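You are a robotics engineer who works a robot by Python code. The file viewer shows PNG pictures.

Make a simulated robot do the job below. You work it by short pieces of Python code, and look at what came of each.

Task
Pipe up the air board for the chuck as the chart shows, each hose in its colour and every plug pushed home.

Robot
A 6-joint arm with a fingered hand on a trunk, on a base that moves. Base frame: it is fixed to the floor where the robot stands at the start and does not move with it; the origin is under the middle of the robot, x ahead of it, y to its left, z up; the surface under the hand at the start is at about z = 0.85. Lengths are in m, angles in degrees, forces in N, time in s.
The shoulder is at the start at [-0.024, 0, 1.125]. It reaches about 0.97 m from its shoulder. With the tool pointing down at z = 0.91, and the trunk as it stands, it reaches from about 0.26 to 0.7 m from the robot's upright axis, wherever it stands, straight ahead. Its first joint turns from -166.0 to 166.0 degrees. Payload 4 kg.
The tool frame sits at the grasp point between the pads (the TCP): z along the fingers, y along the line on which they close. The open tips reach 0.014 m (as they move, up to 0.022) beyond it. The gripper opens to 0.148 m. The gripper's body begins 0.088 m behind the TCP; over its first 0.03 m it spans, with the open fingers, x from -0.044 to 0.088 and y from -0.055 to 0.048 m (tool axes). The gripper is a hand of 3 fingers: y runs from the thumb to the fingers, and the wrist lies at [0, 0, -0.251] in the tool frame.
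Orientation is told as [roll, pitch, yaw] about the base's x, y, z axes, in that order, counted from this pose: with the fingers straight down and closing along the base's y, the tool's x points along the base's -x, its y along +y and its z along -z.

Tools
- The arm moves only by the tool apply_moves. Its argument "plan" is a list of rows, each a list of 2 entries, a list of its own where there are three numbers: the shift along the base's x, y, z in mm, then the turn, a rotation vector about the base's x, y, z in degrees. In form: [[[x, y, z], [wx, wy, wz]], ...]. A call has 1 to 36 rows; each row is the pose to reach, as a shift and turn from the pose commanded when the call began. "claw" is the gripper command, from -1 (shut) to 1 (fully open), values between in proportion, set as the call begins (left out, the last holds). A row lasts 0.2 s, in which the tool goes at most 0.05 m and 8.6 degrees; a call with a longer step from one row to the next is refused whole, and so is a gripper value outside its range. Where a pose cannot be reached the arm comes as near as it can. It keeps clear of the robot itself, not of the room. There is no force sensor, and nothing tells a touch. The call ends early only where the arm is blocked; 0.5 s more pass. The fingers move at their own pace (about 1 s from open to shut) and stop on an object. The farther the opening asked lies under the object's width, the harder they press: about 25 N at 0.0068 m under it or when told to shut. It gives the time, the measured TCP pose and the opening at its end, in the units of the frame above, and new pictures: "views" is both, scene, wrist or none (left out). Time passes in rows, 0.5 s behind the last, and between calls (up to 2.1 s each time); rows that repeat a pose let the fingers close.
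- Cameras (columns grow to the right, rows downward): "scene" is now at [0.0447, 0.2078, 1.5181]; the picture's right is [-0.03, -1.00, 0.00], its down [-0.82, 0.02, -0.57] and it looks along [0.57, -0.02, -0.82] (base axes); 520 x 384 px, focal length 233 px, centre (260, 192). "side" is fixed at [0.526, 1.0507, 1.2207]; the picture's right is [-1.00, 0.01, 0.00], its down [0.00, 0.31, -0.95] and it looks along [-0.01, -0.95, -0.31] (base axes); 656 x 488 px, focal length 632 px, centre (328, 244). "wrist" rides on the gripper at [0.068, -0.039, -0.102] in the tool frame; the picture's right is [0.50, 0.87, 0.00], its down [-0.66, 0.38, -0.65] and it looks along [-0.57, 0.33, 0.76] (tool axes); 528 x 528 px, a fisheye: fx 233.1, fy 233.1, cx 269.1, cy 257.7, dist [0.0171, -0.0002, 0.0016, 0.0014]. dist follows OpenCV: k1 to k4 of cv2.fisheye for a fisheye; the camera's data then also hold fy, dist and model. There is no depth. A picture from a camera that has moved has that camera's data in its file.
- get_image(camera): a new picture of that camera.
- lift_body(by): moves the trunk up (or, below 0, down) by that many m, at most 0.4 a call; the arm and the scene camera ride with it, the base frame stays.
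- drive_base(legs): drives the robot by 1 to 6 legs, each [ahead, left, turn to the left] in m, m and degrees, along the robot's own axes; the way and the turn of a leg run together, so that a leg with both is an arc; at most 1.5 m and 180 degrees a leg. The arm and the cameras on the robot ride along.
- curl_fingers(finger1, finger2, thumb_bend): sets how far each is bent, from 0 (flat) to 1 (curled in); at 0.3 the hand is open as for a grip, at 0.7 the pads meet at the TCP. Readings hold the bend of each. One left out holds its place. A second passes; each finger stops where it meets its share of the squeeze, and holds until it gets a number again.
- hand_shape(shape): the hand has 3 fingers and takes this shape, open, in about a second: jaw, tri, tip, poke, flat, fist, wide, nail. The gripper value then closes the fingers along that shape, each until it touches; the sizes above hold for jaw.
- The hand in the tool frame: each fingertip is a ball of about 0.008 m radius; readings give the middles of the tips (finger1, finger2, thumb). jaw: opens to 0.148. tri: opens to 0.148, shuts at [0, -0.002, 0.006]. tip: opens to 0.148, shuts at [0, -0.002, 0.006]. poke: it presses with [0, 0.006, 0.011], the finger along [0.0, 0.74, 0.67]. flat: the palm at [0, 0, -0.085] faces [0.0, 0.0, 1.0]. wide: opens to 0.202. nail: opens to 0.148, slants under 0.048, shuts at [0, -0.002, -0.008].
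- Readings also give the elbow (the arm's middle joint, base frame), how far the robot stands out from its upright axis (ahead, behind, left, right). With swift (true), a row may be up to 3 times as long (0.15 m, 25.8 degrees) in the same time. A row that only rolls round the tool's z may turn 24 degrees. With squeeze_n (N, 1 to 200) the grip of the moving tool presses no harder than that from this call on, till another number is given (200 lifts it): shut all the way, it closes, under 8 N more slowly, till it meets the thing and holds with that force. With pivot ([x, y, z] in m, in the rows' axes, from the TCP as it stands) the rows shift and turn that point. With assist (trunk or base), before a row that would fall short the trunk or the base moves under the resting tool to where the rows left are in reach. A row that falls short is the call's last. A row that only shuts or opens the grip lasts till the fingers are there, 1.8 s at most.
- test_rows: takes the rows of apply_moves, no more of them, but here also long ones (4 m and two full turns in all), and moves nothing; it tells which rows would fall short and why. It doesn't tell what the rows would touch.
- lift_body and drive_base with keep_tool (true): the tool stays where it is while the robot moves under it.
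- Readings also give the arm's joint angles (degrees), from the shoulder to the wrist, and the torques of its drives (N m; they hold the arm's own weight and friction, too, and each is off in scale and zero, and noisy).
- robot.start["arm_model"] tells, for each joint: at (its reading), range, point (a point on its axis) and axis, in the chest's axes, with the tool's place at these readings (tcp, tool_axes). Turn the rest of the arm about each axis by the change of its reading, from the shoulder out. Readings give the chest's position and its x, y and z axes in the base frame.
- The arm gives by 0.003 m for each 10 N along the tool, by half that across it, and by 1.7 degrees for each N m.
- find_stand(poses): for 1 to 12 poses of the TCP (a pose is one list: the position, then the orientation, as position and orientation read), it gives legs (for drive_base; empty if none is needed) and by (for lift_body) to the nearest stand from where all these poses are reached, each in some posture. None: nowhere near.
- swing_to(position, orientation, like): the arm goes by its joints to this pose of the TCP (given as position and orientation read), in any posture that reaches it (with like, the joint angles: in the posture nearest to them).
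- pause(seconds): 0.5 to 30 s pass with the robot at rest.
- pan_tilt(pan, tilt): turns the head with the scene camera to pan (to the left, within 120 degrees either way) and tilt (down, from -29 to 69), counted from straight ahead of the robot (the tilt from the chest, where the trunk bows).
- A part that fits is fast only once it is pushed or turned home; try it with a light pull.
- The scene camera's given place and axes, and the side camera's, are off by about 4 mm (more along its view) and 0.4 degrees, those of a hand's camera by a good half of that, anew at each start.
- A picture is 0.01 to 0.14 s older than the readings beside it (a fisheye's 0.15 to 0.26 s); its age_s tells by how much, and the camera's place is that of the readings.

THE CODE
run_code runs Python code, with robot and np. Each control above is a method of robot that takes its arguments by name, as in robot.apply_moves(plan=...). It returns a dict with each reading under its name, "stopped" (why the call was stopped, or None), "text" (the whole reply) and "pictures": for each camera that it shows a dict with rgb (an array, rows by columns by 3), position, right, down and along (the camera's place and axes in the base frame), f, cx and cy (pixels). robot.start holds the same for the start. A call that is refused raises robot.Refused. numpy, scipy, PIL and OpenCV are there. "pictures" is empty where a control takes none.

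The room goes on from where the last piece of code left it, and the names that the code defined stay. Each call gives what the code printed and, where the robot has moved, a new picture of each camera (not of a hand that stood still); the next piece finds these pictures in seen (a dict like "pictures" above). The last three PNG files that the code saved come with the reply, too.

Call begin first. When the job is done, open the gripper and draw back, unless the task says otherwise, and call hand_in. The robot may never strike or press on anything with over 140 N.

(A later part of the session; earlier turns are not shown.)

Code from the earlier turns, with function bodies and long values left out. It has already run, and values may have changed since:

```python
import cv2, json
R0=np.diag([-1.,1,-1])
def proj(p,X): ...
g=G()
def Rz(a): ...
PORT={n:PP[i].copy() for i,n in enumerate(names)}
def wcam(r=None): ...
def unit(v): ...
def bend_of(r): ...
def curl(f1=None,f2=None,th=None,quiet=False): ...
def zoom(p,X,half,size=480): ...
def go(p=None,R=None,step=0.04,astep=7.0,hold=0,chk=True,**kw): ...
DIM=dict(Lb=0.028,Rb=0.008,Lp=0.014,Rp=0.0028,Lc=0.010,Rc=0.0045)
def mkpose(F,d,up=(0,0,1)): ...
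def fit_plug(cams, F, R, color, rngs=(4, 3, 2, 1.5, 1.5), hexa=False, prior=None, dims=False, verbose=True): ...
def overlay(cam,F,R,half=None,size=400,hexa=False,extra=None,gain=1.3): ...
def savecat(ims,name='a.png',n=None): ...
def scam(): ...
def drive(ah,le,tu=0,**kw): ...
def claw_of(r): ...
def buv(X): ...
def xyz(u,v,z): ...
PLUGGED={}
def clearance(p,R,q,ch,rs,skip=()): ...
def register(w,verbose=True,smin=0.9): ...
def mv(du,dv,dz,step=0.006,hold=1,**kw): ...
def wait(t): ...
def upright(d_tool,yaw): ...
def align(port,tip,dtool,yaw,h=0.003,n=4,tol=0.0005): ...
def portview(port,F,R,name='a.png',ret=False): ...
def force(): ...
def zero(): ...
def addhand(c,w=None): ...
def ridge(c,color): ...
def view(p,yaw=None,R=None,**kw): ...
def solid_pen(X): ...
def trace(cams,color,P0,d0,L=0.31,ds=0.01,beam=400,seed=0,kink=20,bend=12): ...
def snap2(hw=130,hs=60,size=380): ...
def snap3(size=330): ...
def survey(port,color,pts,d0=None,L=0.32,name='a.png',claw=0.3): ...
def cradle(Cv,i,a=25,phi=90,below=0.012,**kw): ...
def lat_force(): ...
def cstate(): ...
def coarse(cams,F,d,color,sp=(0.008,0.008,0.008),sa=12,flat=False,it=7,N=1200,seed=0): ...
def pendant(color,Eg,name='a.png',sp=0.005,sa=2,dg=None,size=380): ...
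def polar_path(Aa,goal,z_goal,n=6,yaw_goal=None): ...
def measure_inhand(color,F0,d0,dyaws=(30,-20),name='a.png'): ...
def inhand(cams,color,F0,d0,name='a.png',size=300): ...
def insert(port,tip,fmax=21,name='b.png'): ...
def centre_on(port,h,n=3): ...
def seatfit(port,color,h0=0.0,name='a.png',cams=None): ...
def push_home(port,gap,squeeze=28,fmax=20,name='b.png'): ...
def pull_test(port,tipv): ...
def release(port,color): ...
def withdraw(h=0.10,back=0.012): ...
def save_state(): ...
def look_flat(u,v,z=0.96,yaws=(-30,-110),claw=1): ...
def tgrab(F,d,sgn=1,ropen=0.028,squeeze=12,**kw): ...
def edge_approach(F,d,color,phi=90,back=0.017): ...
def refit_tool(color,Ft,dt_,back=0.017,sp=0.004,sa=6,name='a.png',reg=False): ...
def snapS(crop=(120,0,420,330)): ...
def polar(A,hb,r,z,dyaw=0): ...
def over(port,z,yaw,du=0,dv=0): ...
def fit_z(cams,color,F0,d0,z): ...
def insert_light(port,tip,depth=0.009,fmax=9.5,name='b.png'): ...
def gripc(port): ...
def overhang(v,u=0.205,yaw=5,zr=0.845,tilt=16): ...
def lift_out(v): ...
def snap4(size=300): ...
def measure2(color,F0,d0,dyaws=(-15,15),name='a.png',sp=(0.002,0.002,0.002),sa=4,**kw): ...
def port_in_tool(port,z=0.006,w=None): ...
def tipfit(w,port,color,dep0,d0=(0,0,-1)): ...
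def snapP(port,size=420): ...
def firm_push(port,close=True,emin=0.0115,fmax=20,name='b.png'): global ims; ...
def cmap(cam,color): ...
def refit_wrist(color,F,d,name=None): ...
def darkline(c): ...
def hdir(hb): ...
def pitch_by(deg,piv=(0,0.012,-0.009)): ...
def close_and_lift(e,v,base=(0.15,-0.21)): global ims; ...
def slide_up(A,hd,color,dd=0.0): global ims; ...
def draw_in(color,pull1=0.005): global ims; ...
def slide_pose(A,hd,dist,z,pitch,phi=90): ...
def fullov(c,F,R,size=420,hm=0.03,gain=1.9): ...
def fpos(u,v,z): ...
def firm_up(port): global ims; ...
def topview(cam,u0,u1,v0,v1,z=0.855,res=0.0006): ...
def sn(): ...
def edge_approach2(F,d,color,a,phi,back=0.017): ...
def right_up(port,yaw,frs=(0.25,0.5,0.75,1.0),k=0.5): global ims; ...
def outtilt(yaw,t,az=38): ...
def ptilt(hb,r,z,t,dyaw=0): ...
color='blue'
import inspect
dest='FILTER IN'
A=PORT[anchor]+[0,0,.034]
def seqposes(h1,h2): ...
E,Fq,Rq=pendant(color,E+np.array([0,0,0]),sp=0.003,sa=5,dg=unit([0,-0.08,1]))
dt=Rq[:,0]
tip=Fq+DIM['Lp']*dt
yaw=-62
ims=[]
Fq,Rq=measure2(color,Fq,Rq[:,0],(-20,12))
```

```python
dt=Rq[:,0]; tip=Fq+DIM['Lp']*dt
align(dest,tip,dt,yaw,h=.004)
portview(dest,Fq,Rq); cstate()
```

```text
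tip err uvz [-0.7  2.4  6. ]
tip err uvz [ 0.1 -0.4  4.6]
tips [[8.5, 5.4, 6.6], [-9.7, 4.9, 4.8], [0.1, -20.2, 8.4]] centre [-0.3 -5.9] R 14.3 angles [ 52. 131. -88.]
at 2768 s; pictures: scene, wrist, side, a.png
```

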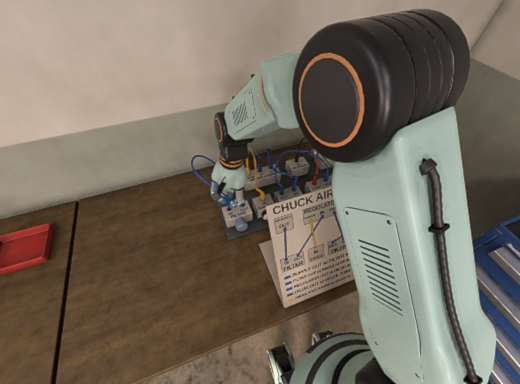

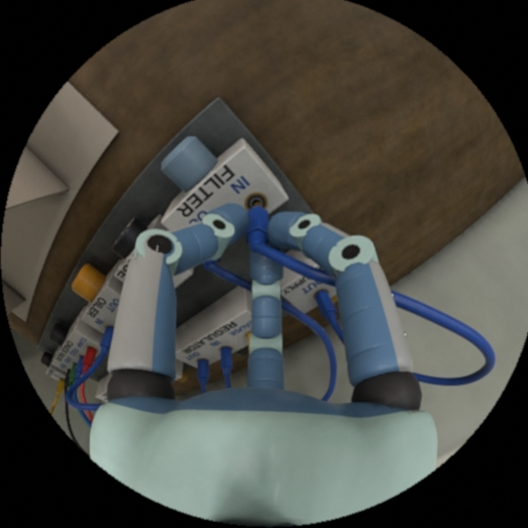

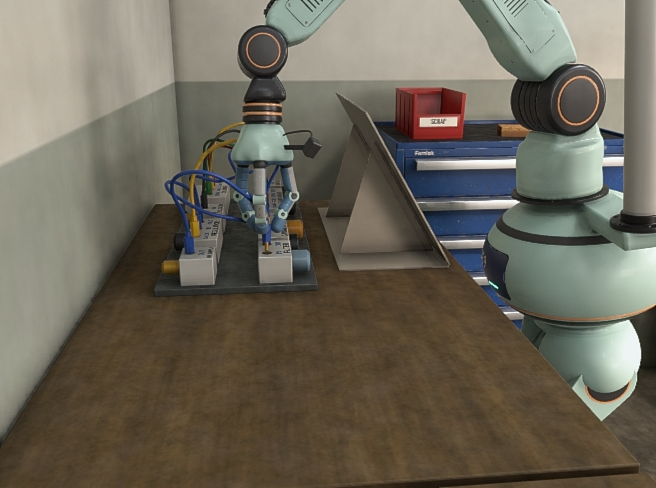

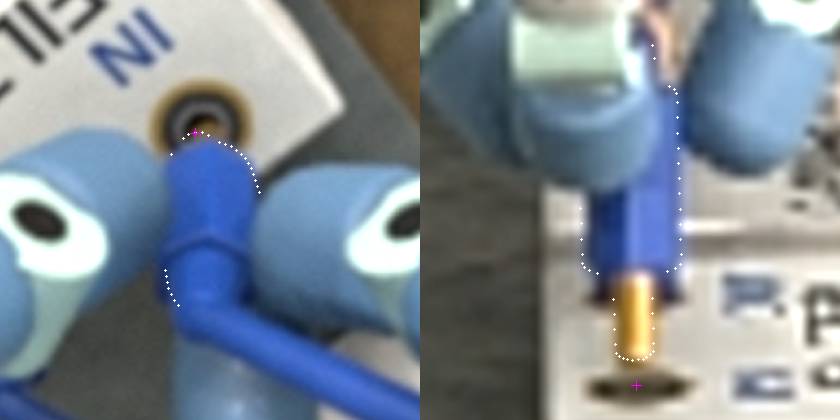

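```python
dep=insert_light(dest,tip,depth=.006,fmax=8)
```

```text
1.5/1N(-2.3,-1.8) 3.2/0N(-1.8,-0.0) 3.6/3N(-0.4,-0.5) 5.4/4N(0.0,0.3) 7.8/2N(-0.4,-0.1)
tips [[7.2, 3.7, 5.8], [-9.7, 4.9, 4.8], [0.1, -20.2, 8.4]] centre [-2.  -6.6] R 13.8 angles [ 48. 124. -81.]
at 2772 s; pictures: scene, wrist, side, b.png
```

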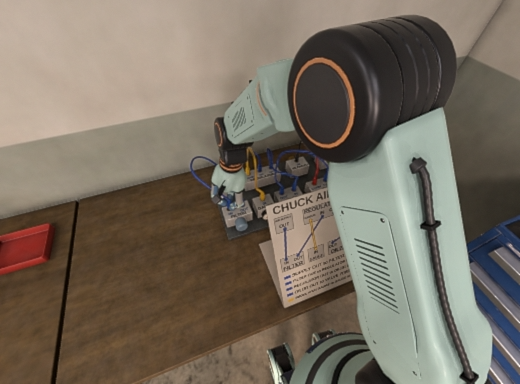

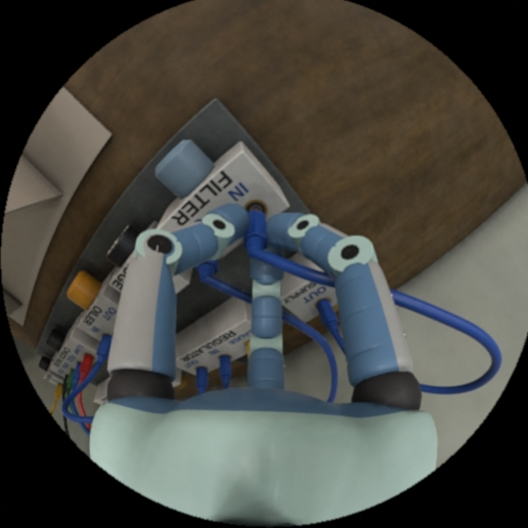

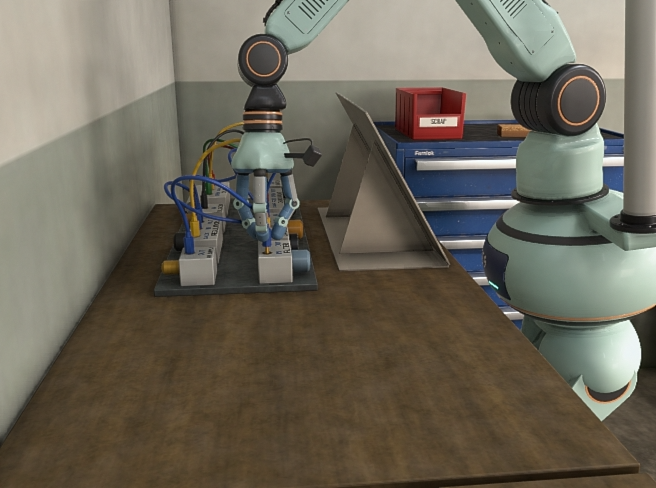

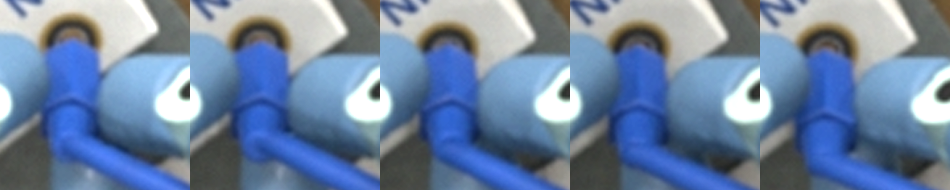

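```python
gp=seatfit(dest,color,h0=0.010)
e=gripc(dest); print((buv(e)*1000).round(1))
```

```text
FILTER IN gap 11.4 mm tilt [-0.1  2.2]
[-1.2 -4.  29. ]
at 2772 s; pictures: a.png
```

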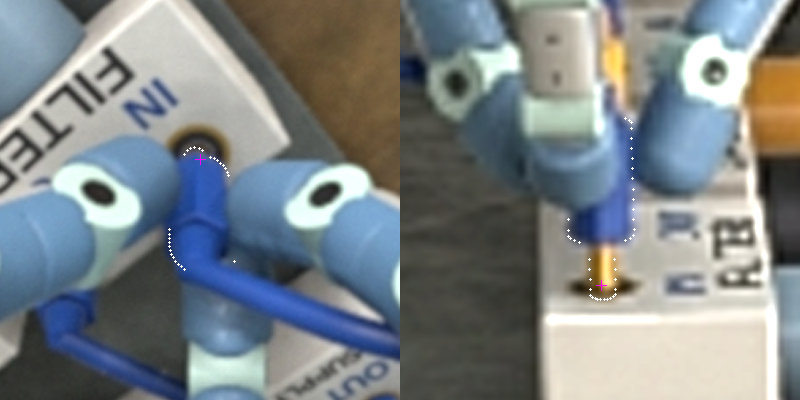

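```python
for k in range(2):
    go(g.p+np.array([0,0,-0.002])+xyz(0.0002,0.0005,0),hold=1,quiet=True,chk=False); e=gripc(dest); print((buv(e)*1000).round(1),'%.1f N'%force()); cstate()
seatfit(dest,color,h0=0.010)
right_up(dest,yaw)
```

```text
[-1.5 -4.1 27.3] 3.4 N
tips [[7.2, 3.7, 5.8], [-8.9, 5.7, 4.2], [0.1, -20.2, 8.4]] centre [-2.2 -6.5] R 13.9 angles [ 47. 119. -80.]
[-2.8 -0.8 24.2] 2.2 N
tips [[8.3, 4.9, 5.5], [-7.2, 5.5, 5.9], [0.1, -20.2, 8.4]] centre [ 0.1 -6.3] R 13.9 angles [ 54. 122. -90.]
FILTER IN gap 11.3 mm tilt [-0.2  0. ]
turn 9.2
0.25 [-0.4  0.6 23.8] 1.6 N
tips [[9.6, 4.0, 5.4], [-8.3, 4.6, 7.5], [0.1, -20.2, 8.4]] centre [ 0.3 -6.3] R 13.9 angles [ 48. 128. -91.]
0.5 [-0.3 -0.6 24.5] 0.8 N
tips [[8.8, 3.8, 5.5], [-8.3, 4.6, 7.5], [0.1, -20.2, 8.4]] centre [-0.3 -6.5] R 13.7 angles [ 49. 126. -89.]
0.75 [-0.1 -0.4 24.5] 1.5 N
tips [[8.8, 3.8, 5.5], [-8.3, 4.6, 7.5], [0.1, -20.2, 8.4]] centre [-0.3 -6.5] R 13.7 angles [ 49. 126. -89.]
1.0 [ 0.6 -0.9 25.2] 1.0 N
tips [[8.8, 3.8, 5.5], [-8.3, 4.6, 7.5], [0.1, -20.2, 8.4]] centre [-0.3 -6.5] R 13.7 angles [ 49. 126. -89.]
at 2777 s; pictures: scene, wrist, side, a.png
```

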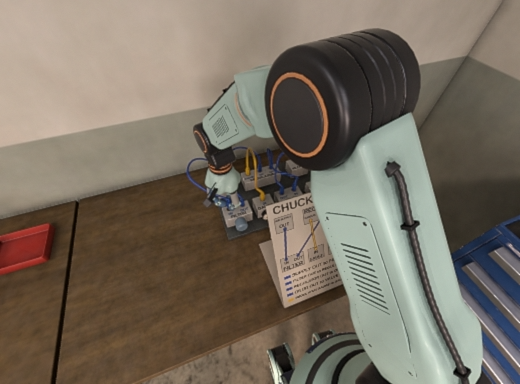

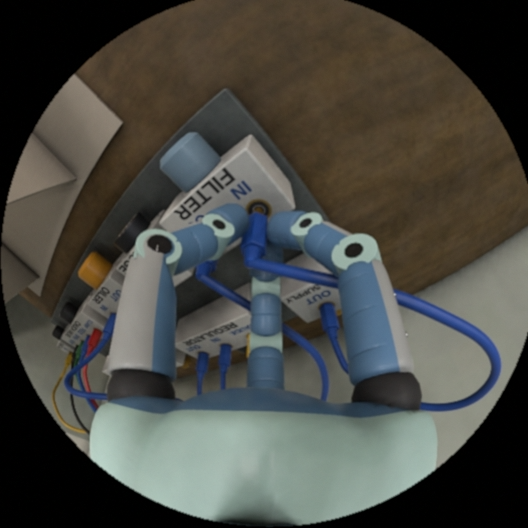

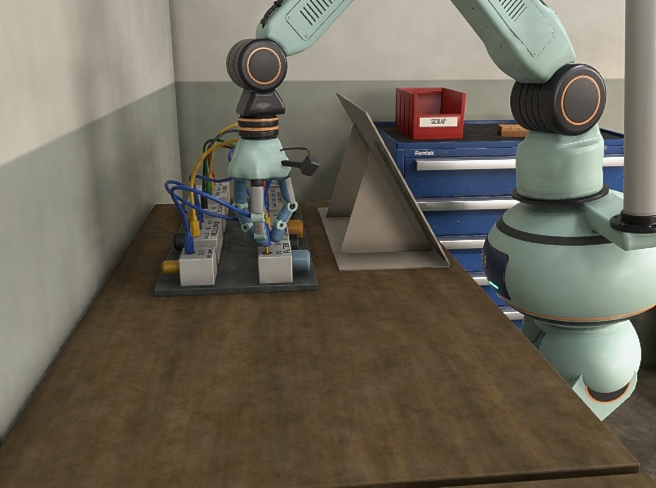

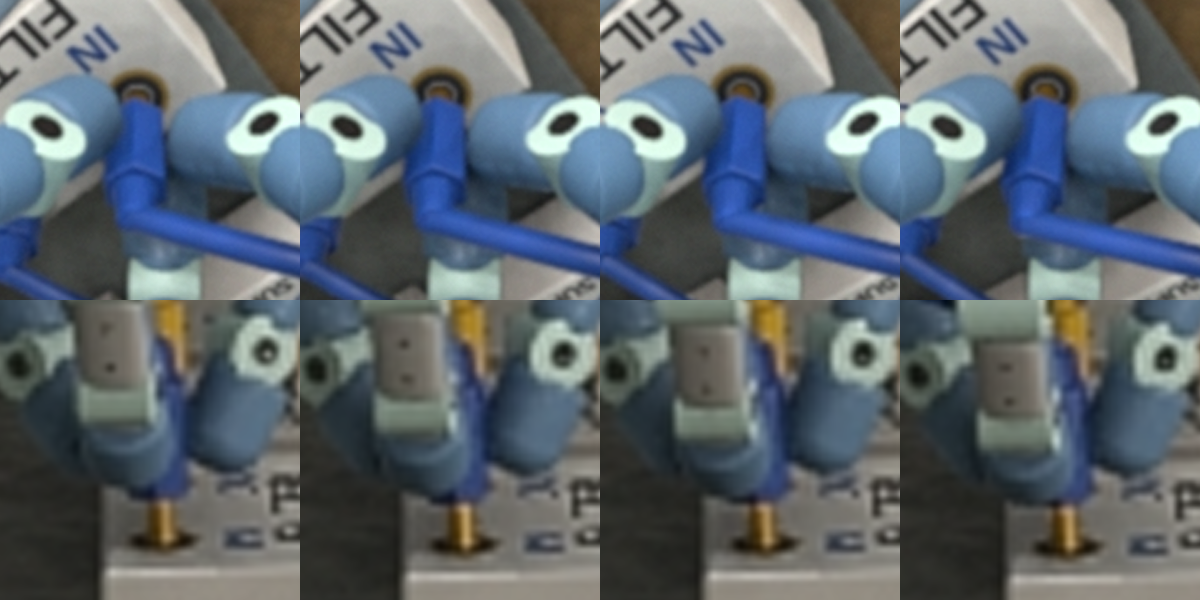

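```python
firm_up(dest)
```

```text
tips [[6.2, 3.1, 4.9], [-7.7, 5.5, 6.1], [0.3, -17.4, 6.7]] centre [-2.4 -5.5] R 12.2 angles [ 45. 116. -77.]
12 [ 1.1 -1.4 23.9] -1.1 N
tips [[6.2, 3.1, 4.9], [-5.8, 5.8, 5.9], [-0.3, -17.0, 6.4]] centre [-2.  -5.3] R 11.8 angles [ 46. 109. -82.]
18 [ 1.6  0.5 23.6] -2.0 N
tips [[4.9, 2.8, 4.8], [-5.8, 5.8, 5.9], [-0.3, -15.8, 5.5]] centre [-3.1 -5. ] R 11.1 angles [ 44. 104. -76.]
25 [ 1.3  0.7 22.6] -0.7 N
at 2783 s; pictures: scene, wrist, side, a.png
```

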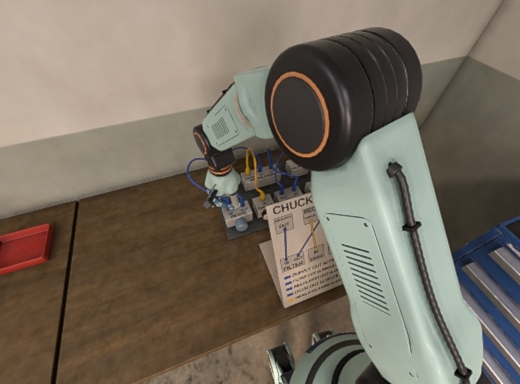

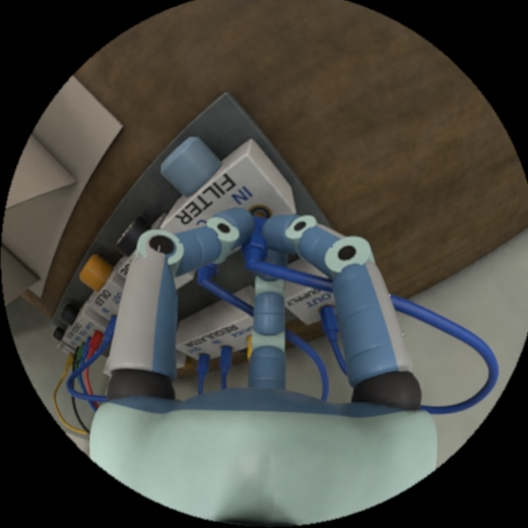

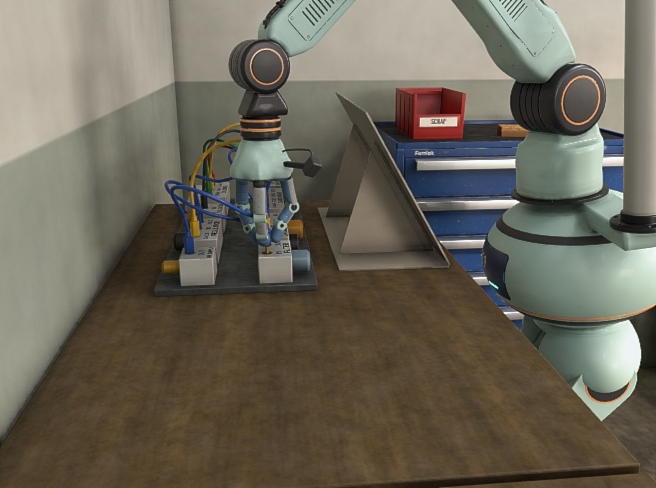

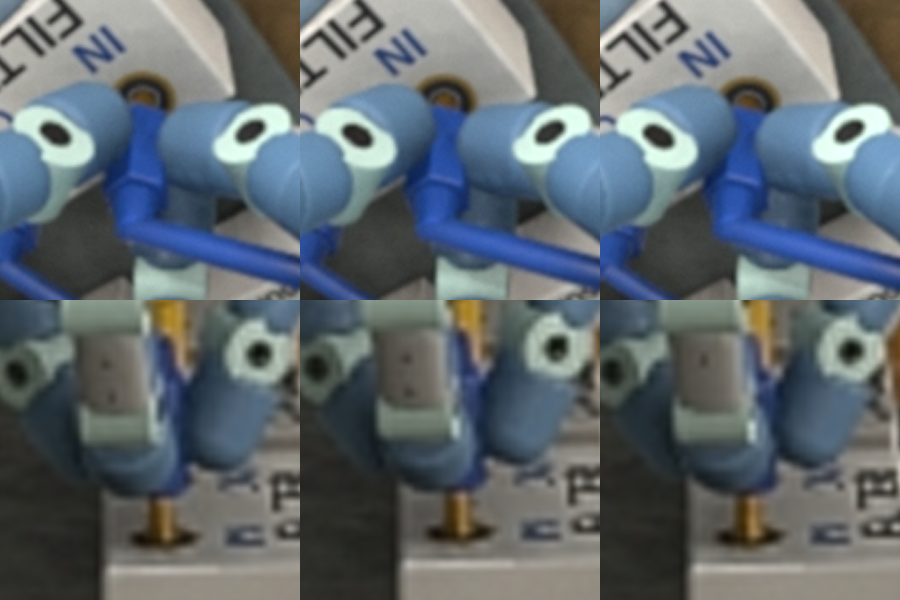

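```python
gp=seatfit(dest,color,h0=0.011)
w=register(wcam(),False)
pt=w['Rt'].T@(PORT[dest]+[0,0,0.023]-w['tcp']); print('port axis in tool at grip height',(pt*1000).round(1)); cstate()
```

```text
FILTER IN gap 12.0 mm tilt [-0.2  1. ]
port axis in tool at grip height [-1.7 -3.4  5.8]
tips [[4.9, 2.8, 4.8], [-5.2, 6.5, 4.7], [-0.3, -15.8, 5.5]] centre [-3.6 -4.8] R 11.5 angles [ 42.  98. -73.]
at 2783 s; pictures: a.png
```

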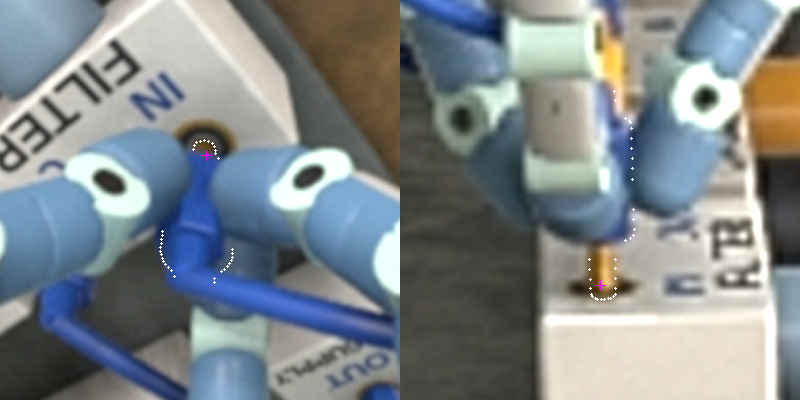

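```python
cgrip=np.array([-0.0018,-0.0046,0.0055])
def gerr():
    w=register(wcam(),False); g.w=w; return w['tcp']+w['Rt']@cgrip-PORT[dest]
ims=[]
def sn(): ims.append(np.clip(zoom(g.w,g.w['tcp']+g.w['Rt']@[0,0,0.012],40,190)*2,0,255).astype(np.uint8))
e=gerr(); print((buv(e)*1000).round(1))
go(g.p-0.8*e*[1,1,0],hold=2,quiet=True,chk=False); zero(); log=[]
e=gerr(); print((buv(e)*1000).round(1)); sn()
for k in range(16):
    go(g.p+[0,0,-0.002]-(0.4*e*[1,1,0] if np.hypot(*e[:2])>0.001 else 0),hold=1,quiet=True,chk=False); e=gerr(); f=force(); log.append('%.1f/%.0fN(%.1f,%.1f)'%(e[2]*1000,f,*(buv(e)[:2]*1000)))
    if k%2==1: sn()
    if f>20 or e[2]<0.0100: break
sn(); print(' '.join(log)); cstate(); savecat(ims[:1]+ims[-6:],'b.png')
seatfit(dest,color,h0=0.001)
```

```text
[-1.1 -0.5 23.3]
[-0.  -0.3 24.6]
24.1/2N(0.1,-0.4) 22.9/5N(-0.4,0.4) 20.4/4N(-0.2,0.1) 18.6/6N(-0.4,1.3) 18.5/9N(-1.0,0.2) 15.7/11N(-0.1,0.8) 17.1/13N(0.8,1.1) 13.6/12N(-0.5,0.1) 11.9/13N(0.2,0.9) 11.4/16N(-0.3,1.0) 11.3/18N(-0.5,0.5) 11.0/22N(-0.6,0.4)
tips [[6.4, 2.8, 5.1], [-4.7, 6.7, 5.2], [-0.3, -15.8, 5.5]] centre [-2.4 -4.5] R 11.5 angles [ 40. 102. -79.]
FILTER IN gap -2.3 mm tilt [0.5 2.6]
at 2790 s; pictures: scene, wrist, side, b.png, a.png
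```

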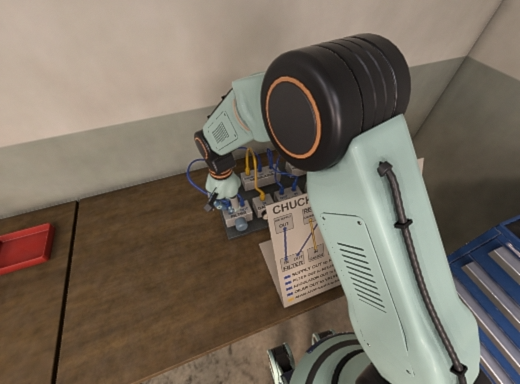

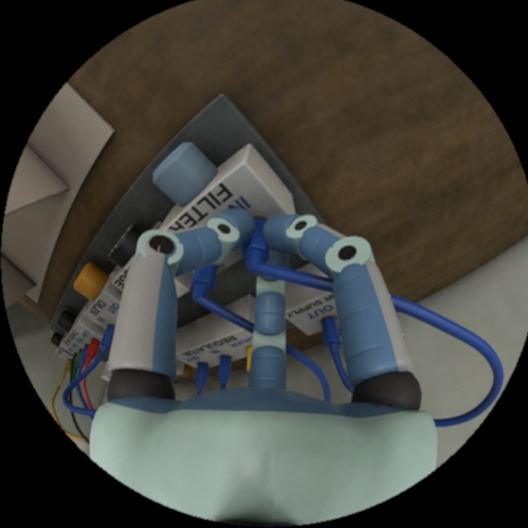

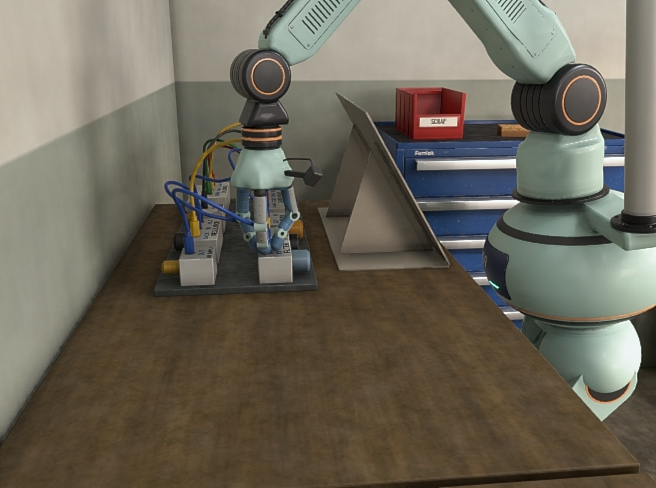

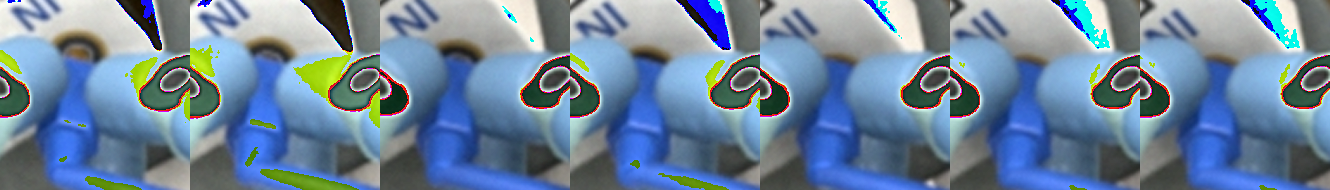

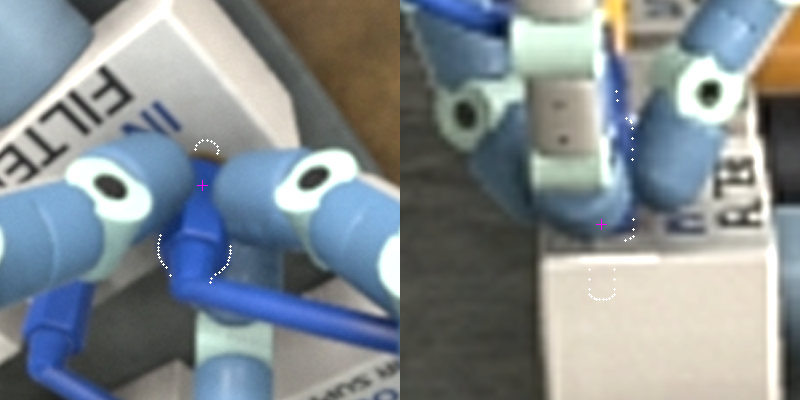

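```python
w=register(wcam(),False); g.w=w
tipv=w['Rt'].T@(PORT[dest]+[0,0,-0.0156]-w['tcp'])
pull_test(dest,tipv)
go(hold=4,claw=claw_of(.021),chk=False,quiet=True); PLUGGED[dest]=color; cstate()
mv(0,0,18,chk=False); mv(0,0,22,chk=False)
seatfit(dest,color)
```

```text
pull and re-press 15.4/15N 14.9/6N 14.4/2N 14.1/-1N 14.0/-4N 13.9/-6N 14.1/-2N 14.3/1N 14.5/8N 14.8/12N 16.7/19N
tips [[18.4, 10.0, 6.0], [-18.4, 10.9, 5.9], [0.2, -21.9, 6.6]] centre [-0.3 -0.5] R 21.4 angles [ 29. 148. -89.]
FILTER IN gap -0.3 mm tilt [ 2.  -1.5]
at 2800 s; pictures: scene, wrist, side, a.png
```

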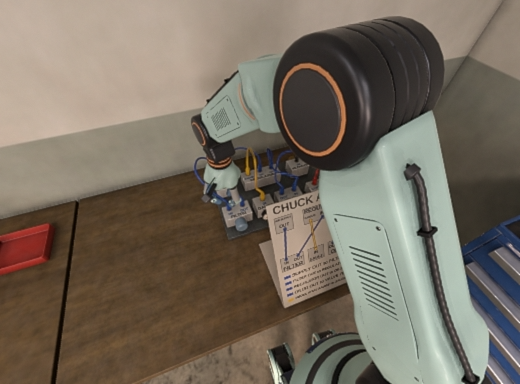

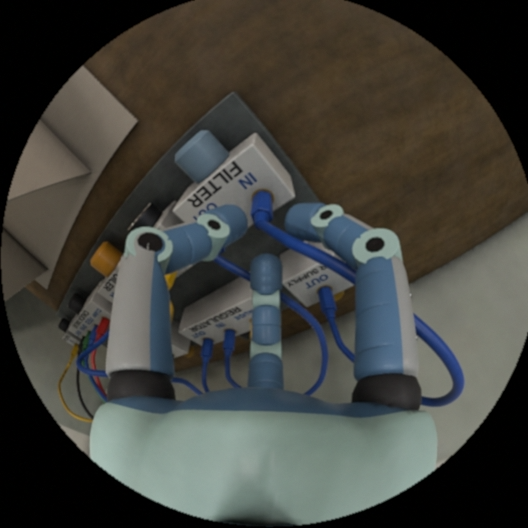

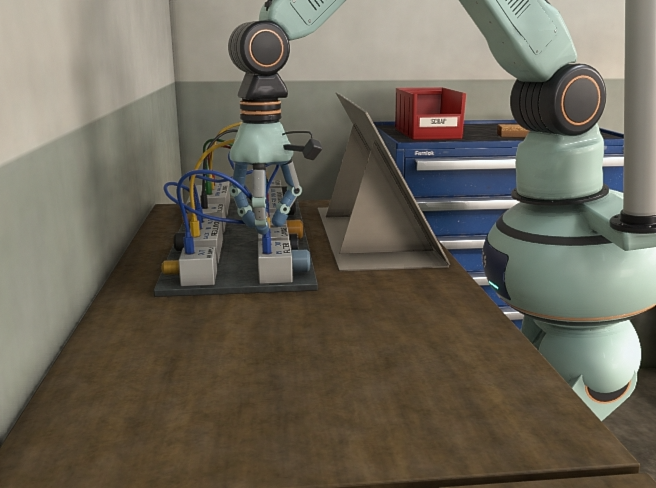

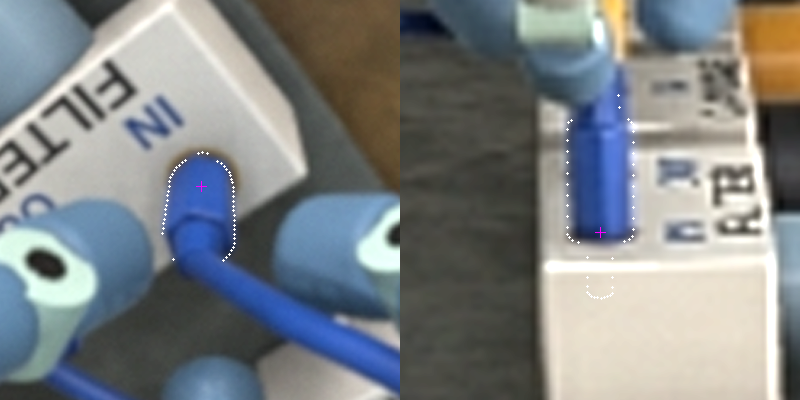

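```python
mv(-4,0,25,chk=False); mv(-6,6,40,chk=False); mv(-5,20,60)
print(buv(g.p)); print(PLUGGED); print({k:(buv(v)*1000).round(0).tolist() for k,v in PORT.items()})
try: save_state()
except Exception as ex: print(ex)
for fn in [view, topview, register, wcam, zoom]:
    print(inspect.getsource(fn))
```

```text
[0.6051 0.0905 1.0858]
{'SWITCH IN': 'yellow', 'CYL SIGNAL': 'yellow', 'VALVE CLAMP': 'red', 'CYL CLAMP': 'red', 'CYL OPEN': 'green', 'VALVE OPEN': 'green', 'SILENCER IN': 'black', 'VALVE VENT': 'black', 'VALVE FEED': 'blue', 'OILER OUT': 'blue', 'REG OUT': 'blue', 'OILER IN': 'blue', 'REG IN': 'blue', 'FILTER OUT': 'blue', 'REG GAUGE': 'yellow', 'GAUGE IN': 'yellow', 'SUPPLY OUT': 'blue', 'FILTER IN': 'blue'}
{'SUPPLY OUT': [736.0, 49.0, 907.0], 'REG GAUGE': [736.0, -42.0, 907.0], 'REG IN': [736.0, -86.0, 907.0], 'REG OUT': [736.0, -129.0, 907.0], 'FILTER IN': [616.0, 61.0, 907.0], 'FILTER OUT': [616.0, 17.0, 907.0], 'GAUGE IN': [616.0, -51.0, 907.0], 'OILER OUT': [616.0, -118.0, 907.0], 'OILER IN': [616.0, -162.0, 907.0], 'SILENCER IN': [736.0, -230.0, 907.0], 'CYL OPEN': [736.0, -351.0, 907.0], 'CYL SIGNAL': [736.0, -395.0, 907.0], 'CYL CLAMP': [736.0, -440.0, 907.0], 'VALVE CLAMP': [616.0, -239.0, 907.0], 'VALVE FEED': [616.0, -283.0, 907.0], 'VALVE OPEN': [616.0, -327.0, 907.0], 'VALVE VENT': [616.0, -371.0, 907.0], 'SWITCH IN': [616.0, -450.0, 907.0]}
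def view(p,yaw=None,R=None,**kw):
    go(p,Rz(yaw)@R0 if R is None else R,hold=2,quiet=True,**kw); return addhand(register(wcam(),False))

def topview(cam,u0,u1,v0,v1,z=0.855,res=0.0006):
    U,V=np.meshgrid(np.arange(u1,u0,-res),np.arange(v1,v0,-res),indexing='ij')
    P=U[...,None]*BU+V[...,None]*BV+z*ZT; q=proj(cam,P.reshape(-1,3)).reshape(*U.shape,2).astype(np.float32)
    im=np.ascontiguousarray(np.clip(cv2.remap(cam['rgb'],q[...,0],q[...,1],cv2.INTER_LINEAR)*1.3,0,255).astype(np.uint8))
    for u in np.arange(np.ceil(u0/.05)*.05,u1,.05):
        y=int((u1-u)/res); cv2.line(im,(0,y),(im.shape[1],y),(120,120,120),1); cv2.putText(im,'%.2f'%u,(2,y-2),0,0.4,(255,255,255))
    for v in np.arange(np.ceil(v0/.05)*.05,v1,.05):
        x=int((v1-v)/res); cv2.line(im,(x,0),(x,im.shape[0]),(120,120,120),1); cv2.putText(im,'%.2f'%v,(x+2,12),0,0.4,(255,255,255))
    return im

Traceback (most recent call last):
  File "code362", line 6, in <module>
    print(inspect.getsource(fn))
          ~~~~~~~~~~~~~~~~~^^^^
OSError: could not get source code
at 2806 s; pictures: scene, wrist, side
```

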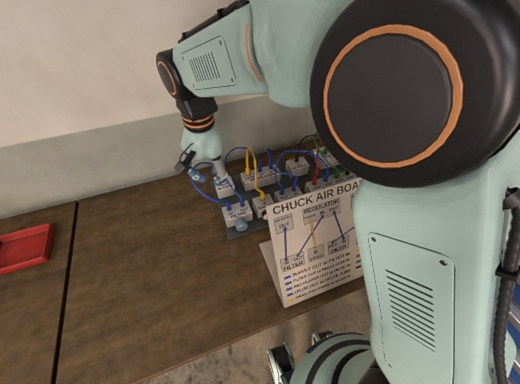

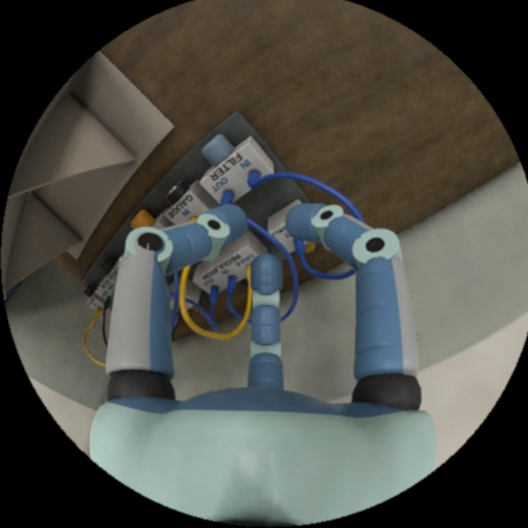

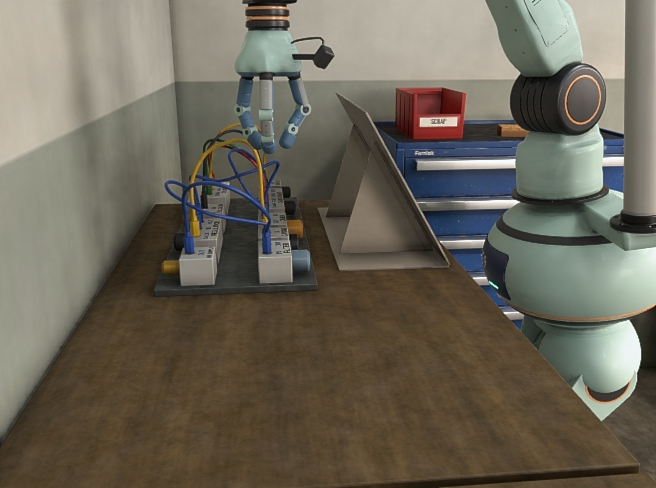

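```python
go(xyz(0.60,0.09,1.15),Rz(-30)@R0,claw=0.9,hold=2,quiet=True)
VC=[addhand(register(wcam(),False))]
drive(0.008,-0.15)
print(buv(g.p))
for v_ in (-0.06,-0.19):
    VC.append(view(xyz(0.60,v_,1.14),-30))
from PIL import Image
def crop(c,X,half,size):
    q=proj(c,np.array([X]))[0]; im=Image.fromarray(c['rgb']).crop((int(q[0]-half),int(q[1]-half),int(q[0]+half),int(q[1]+half))).resize((size,size),Image.LANCZOS); return np.clip(np.array(im).astype(float)*1.4,0,255).astype(np.uint8)
savecat([crop(VC[0],xyz(.67,.0,.93),110,660),crop(VC[1],xyz(.67,-.07,.93),110,660)],'a.png')
savecat([crop(VC[2],xyz(.67,-.21,.93),120,800)],'b.png')
```

```text
base [0.1432, -0.2142, -0.3] chest [0.091, -0.213, 1.1275] tcp [0.597, -0.0101, 1.1522] None
[ 0.5939 -0.0614  1.1522]
at 2812 s; pictures: scene, wrist, side, a.png, b.png
```

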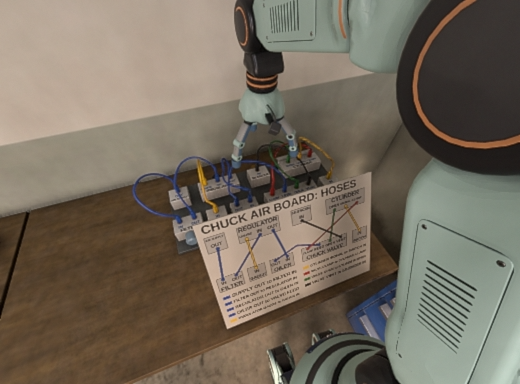

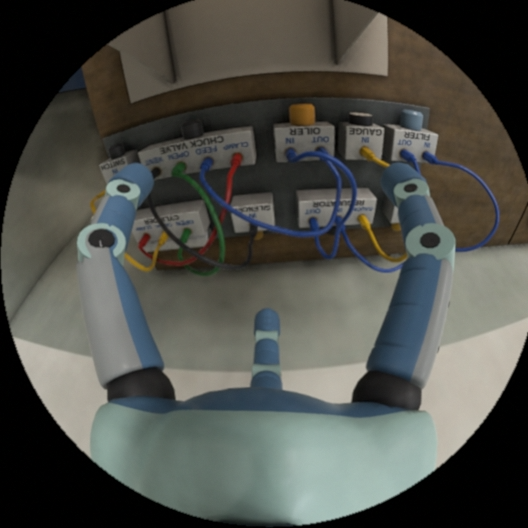

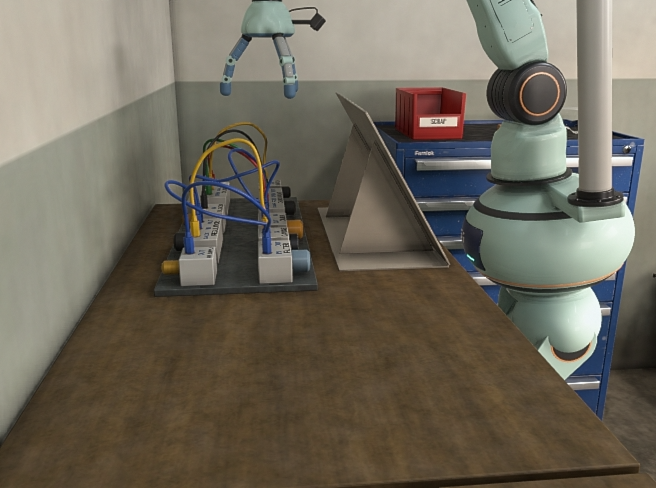

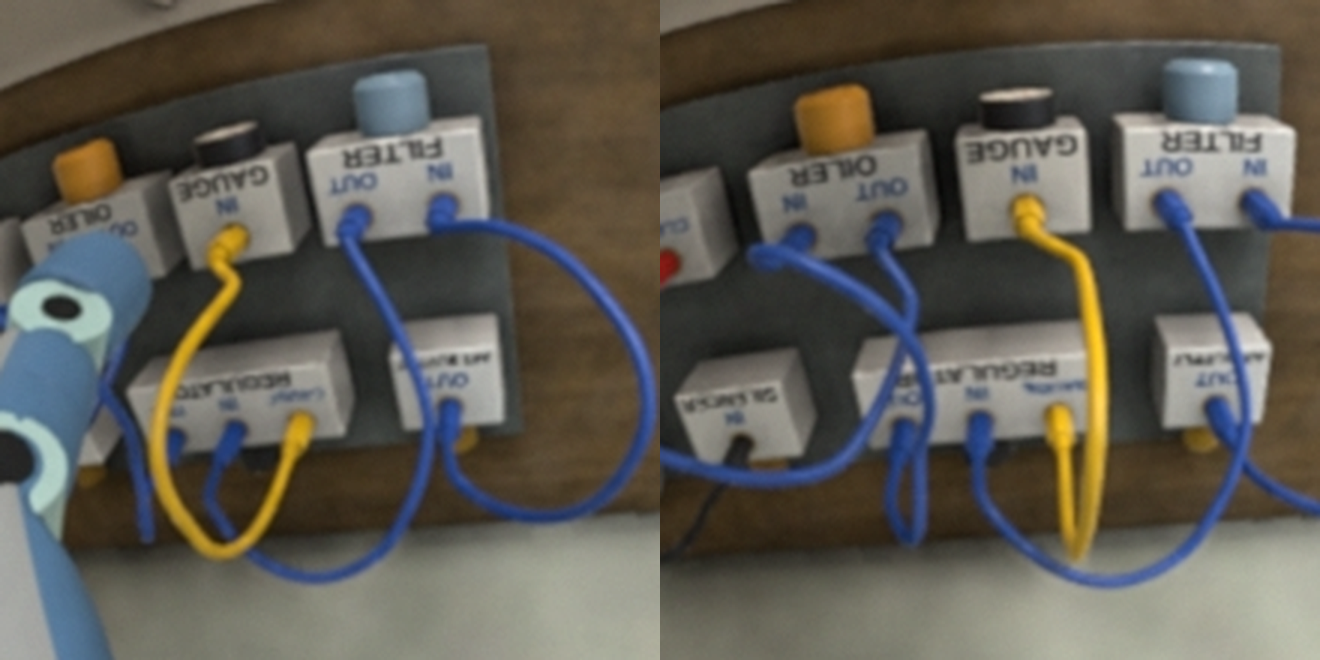

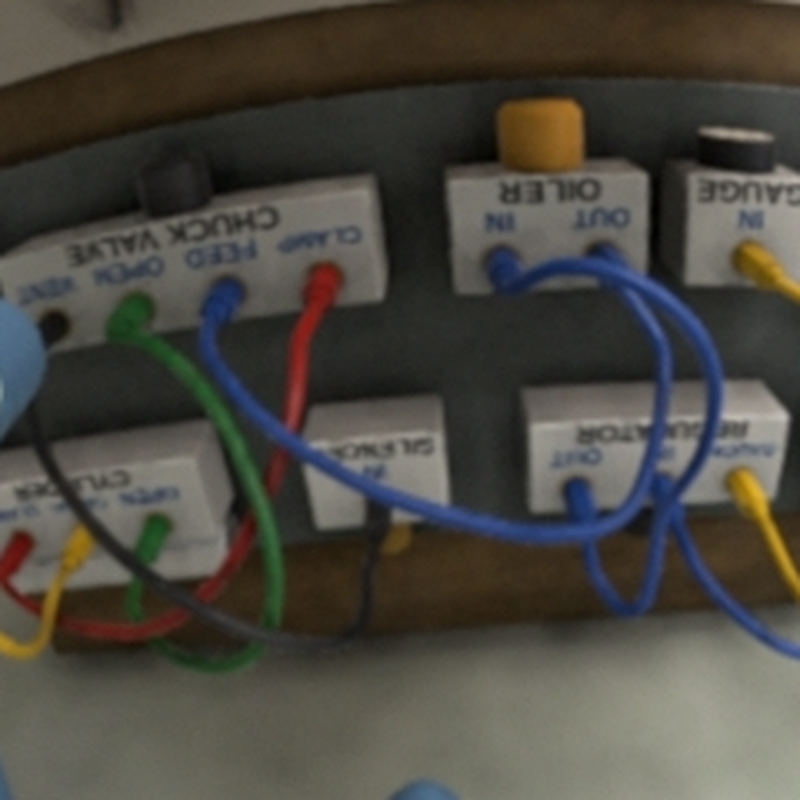

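```python
for v_ in (-0.30,-0.38):
    VC.append(view(xyz(0.60,v_,1.14),-30))
savecat([crop(VC[3],xyz(.67,-.33,.93),110,660),crop(VC[4],xyz(.67,-.38,.93),110,660)],'a.png')
tiles=[]
for nm,col in PLUGGED.items():
    X=PORT[nm]
    cs=sorted(VC,key=lambda c:abs(abs(buv(c['position'])[1]-buv(X)[1])-0.07))[:3]
    try:
        F,R=fit_plug(cs,*mkpose(X,[0,0,-1]),col,rngs=(2.0,1.5,1.5),prior=lambda F,R:np.r_[((F+R[:,0]*(F[2]-X[2]))-X)[:2]/0.0005,R[:2,0]/0.02],verbose=False)
        print(nm,col,'gap %.1f'%((F[2]-X[2])*1000))
    except Exception as ex: print(nm,ex); F,R=mkpose(X,[0,0,-1])
    F0,R0_=mkpose(X,[0,0,-1])
    t=np.ascontiguousarray(overlay(cs[0],F0,R0_,size=220,half=20,gain=1.6)); cv2.putText(t,nm,(3,14),0,0.5,(255,255,255)); tiles.append(t)
Image.fromarray(np.vstack([np.hstack(tiles[i:i+6]) for i in (0,6,12)])).save('b.png')
```

```text
SWITCH IN yellow gap -10.5
CYL SIGNAL yellow gap -6.3
VALVE CLAMP red gap -5.9
CYL CLAMP red gap -0.3
CYL OPEN green gap -1.7
VALVE OPEN green gap -3.3
SILENCER IN black gap -17.7
VALVE VENT black gap -7.2
VALVE FEED blue gap 4.8
OILER OUT blue gap -7.1
REG OUT blue gap 0.8
OILER IN blue gap 1.9
REG IN blue gap -1.4
FILTER OUT blue gap 0.0
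REG GAUGE yellow gap 6.3
GAUGE IN yellow gap 3.6
SUPPLY OUT blue gap 2.4
FILTER IN blue gap -1.3
at 2815 s; pictures: scene, wrist, side, a.png, b.png
```

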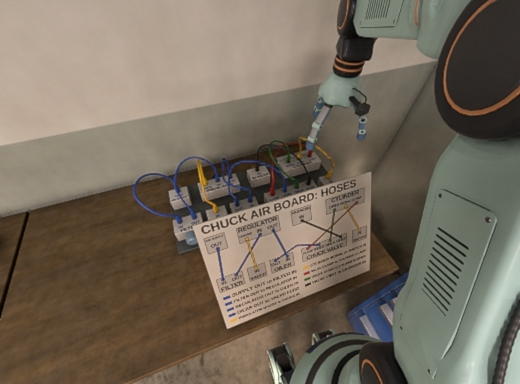

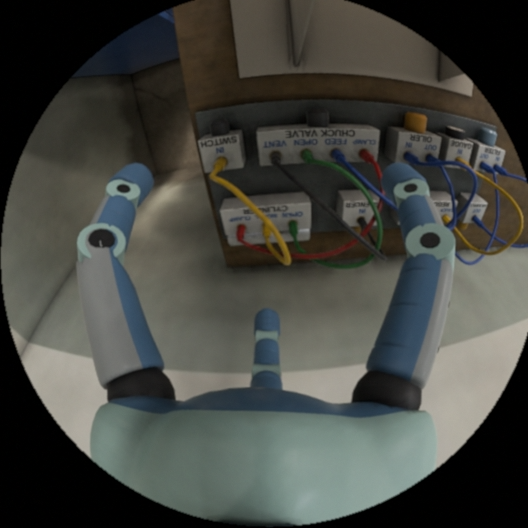

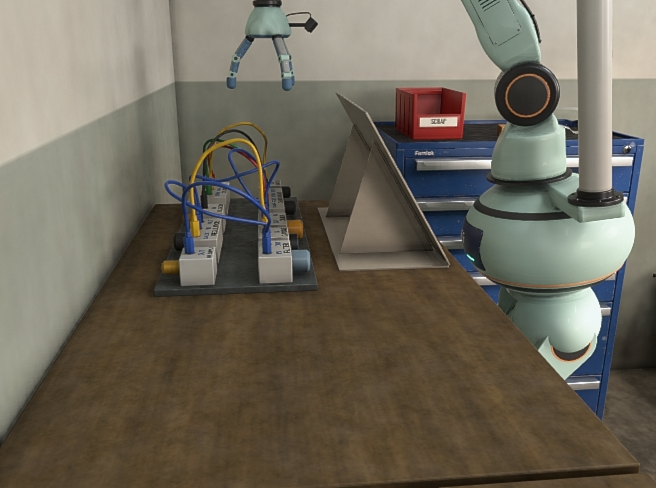

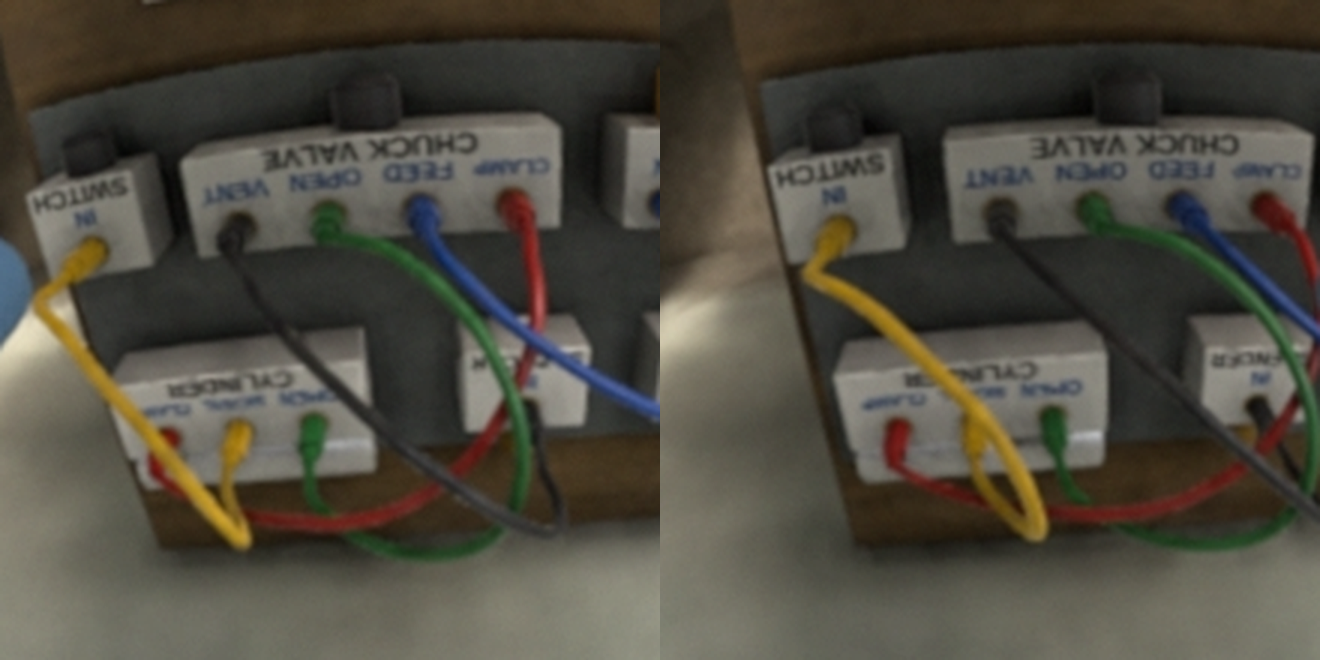

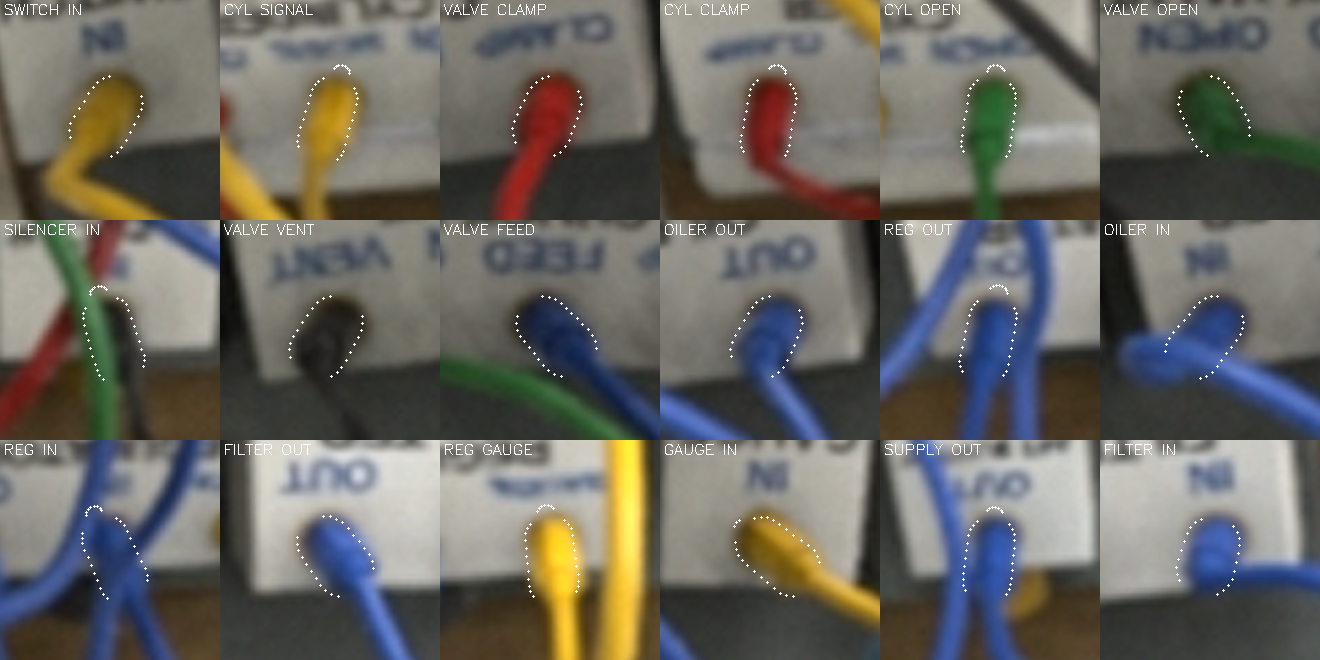

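```python
go(xyz(0.58,-0.15,1.17),Rz(-30)@R0,quiet=True)
go(xyz(0.55,0.08,1.19),Rz(-30)@R0,quiet=True)
go(xyz(0.42,0.20,1.17),Rz(-30)@R0,hold=2,claw=1,quiet=True); wait(2)
s=scam(); sc_=robot.get_image(camera='scene')['pictures']['scene']
Image.fromarray(s['rgb']).crop((155,115,315,300)).resize((960,1110),Image.LANCZOS).save('a.png')
Image.fromarray(sc_['rgb']).crop((125,130,385,335)).resize((1300,1025),Image.LANCZOS).save('b.png')
for nm in ('REG GAUGE','SUPPLY OUT','FILTER IN'):
    X=PORT[nm]
    F,R=fit_plug([s],*mkpose(X,[0,0,-1]),PLUGGED[nm],rngs=(2.0,1.5,1.5),prior=lambda F,R:np.r_[((F+R[:,0]*(F[2]-X[2]))-X)[:2]/0.0005,R[:2,0]/0.02],verbose=False)
    print(nm,'gap %.1f'%((F[2]-X[2])*1000))
```

```text
REG GAUGE gap 0.9
SUPPLY OUT gap -0.2
FILTER IN gap -0.4
at 2822 s; pictures: scene, wrist, side, a.png, b.png
```

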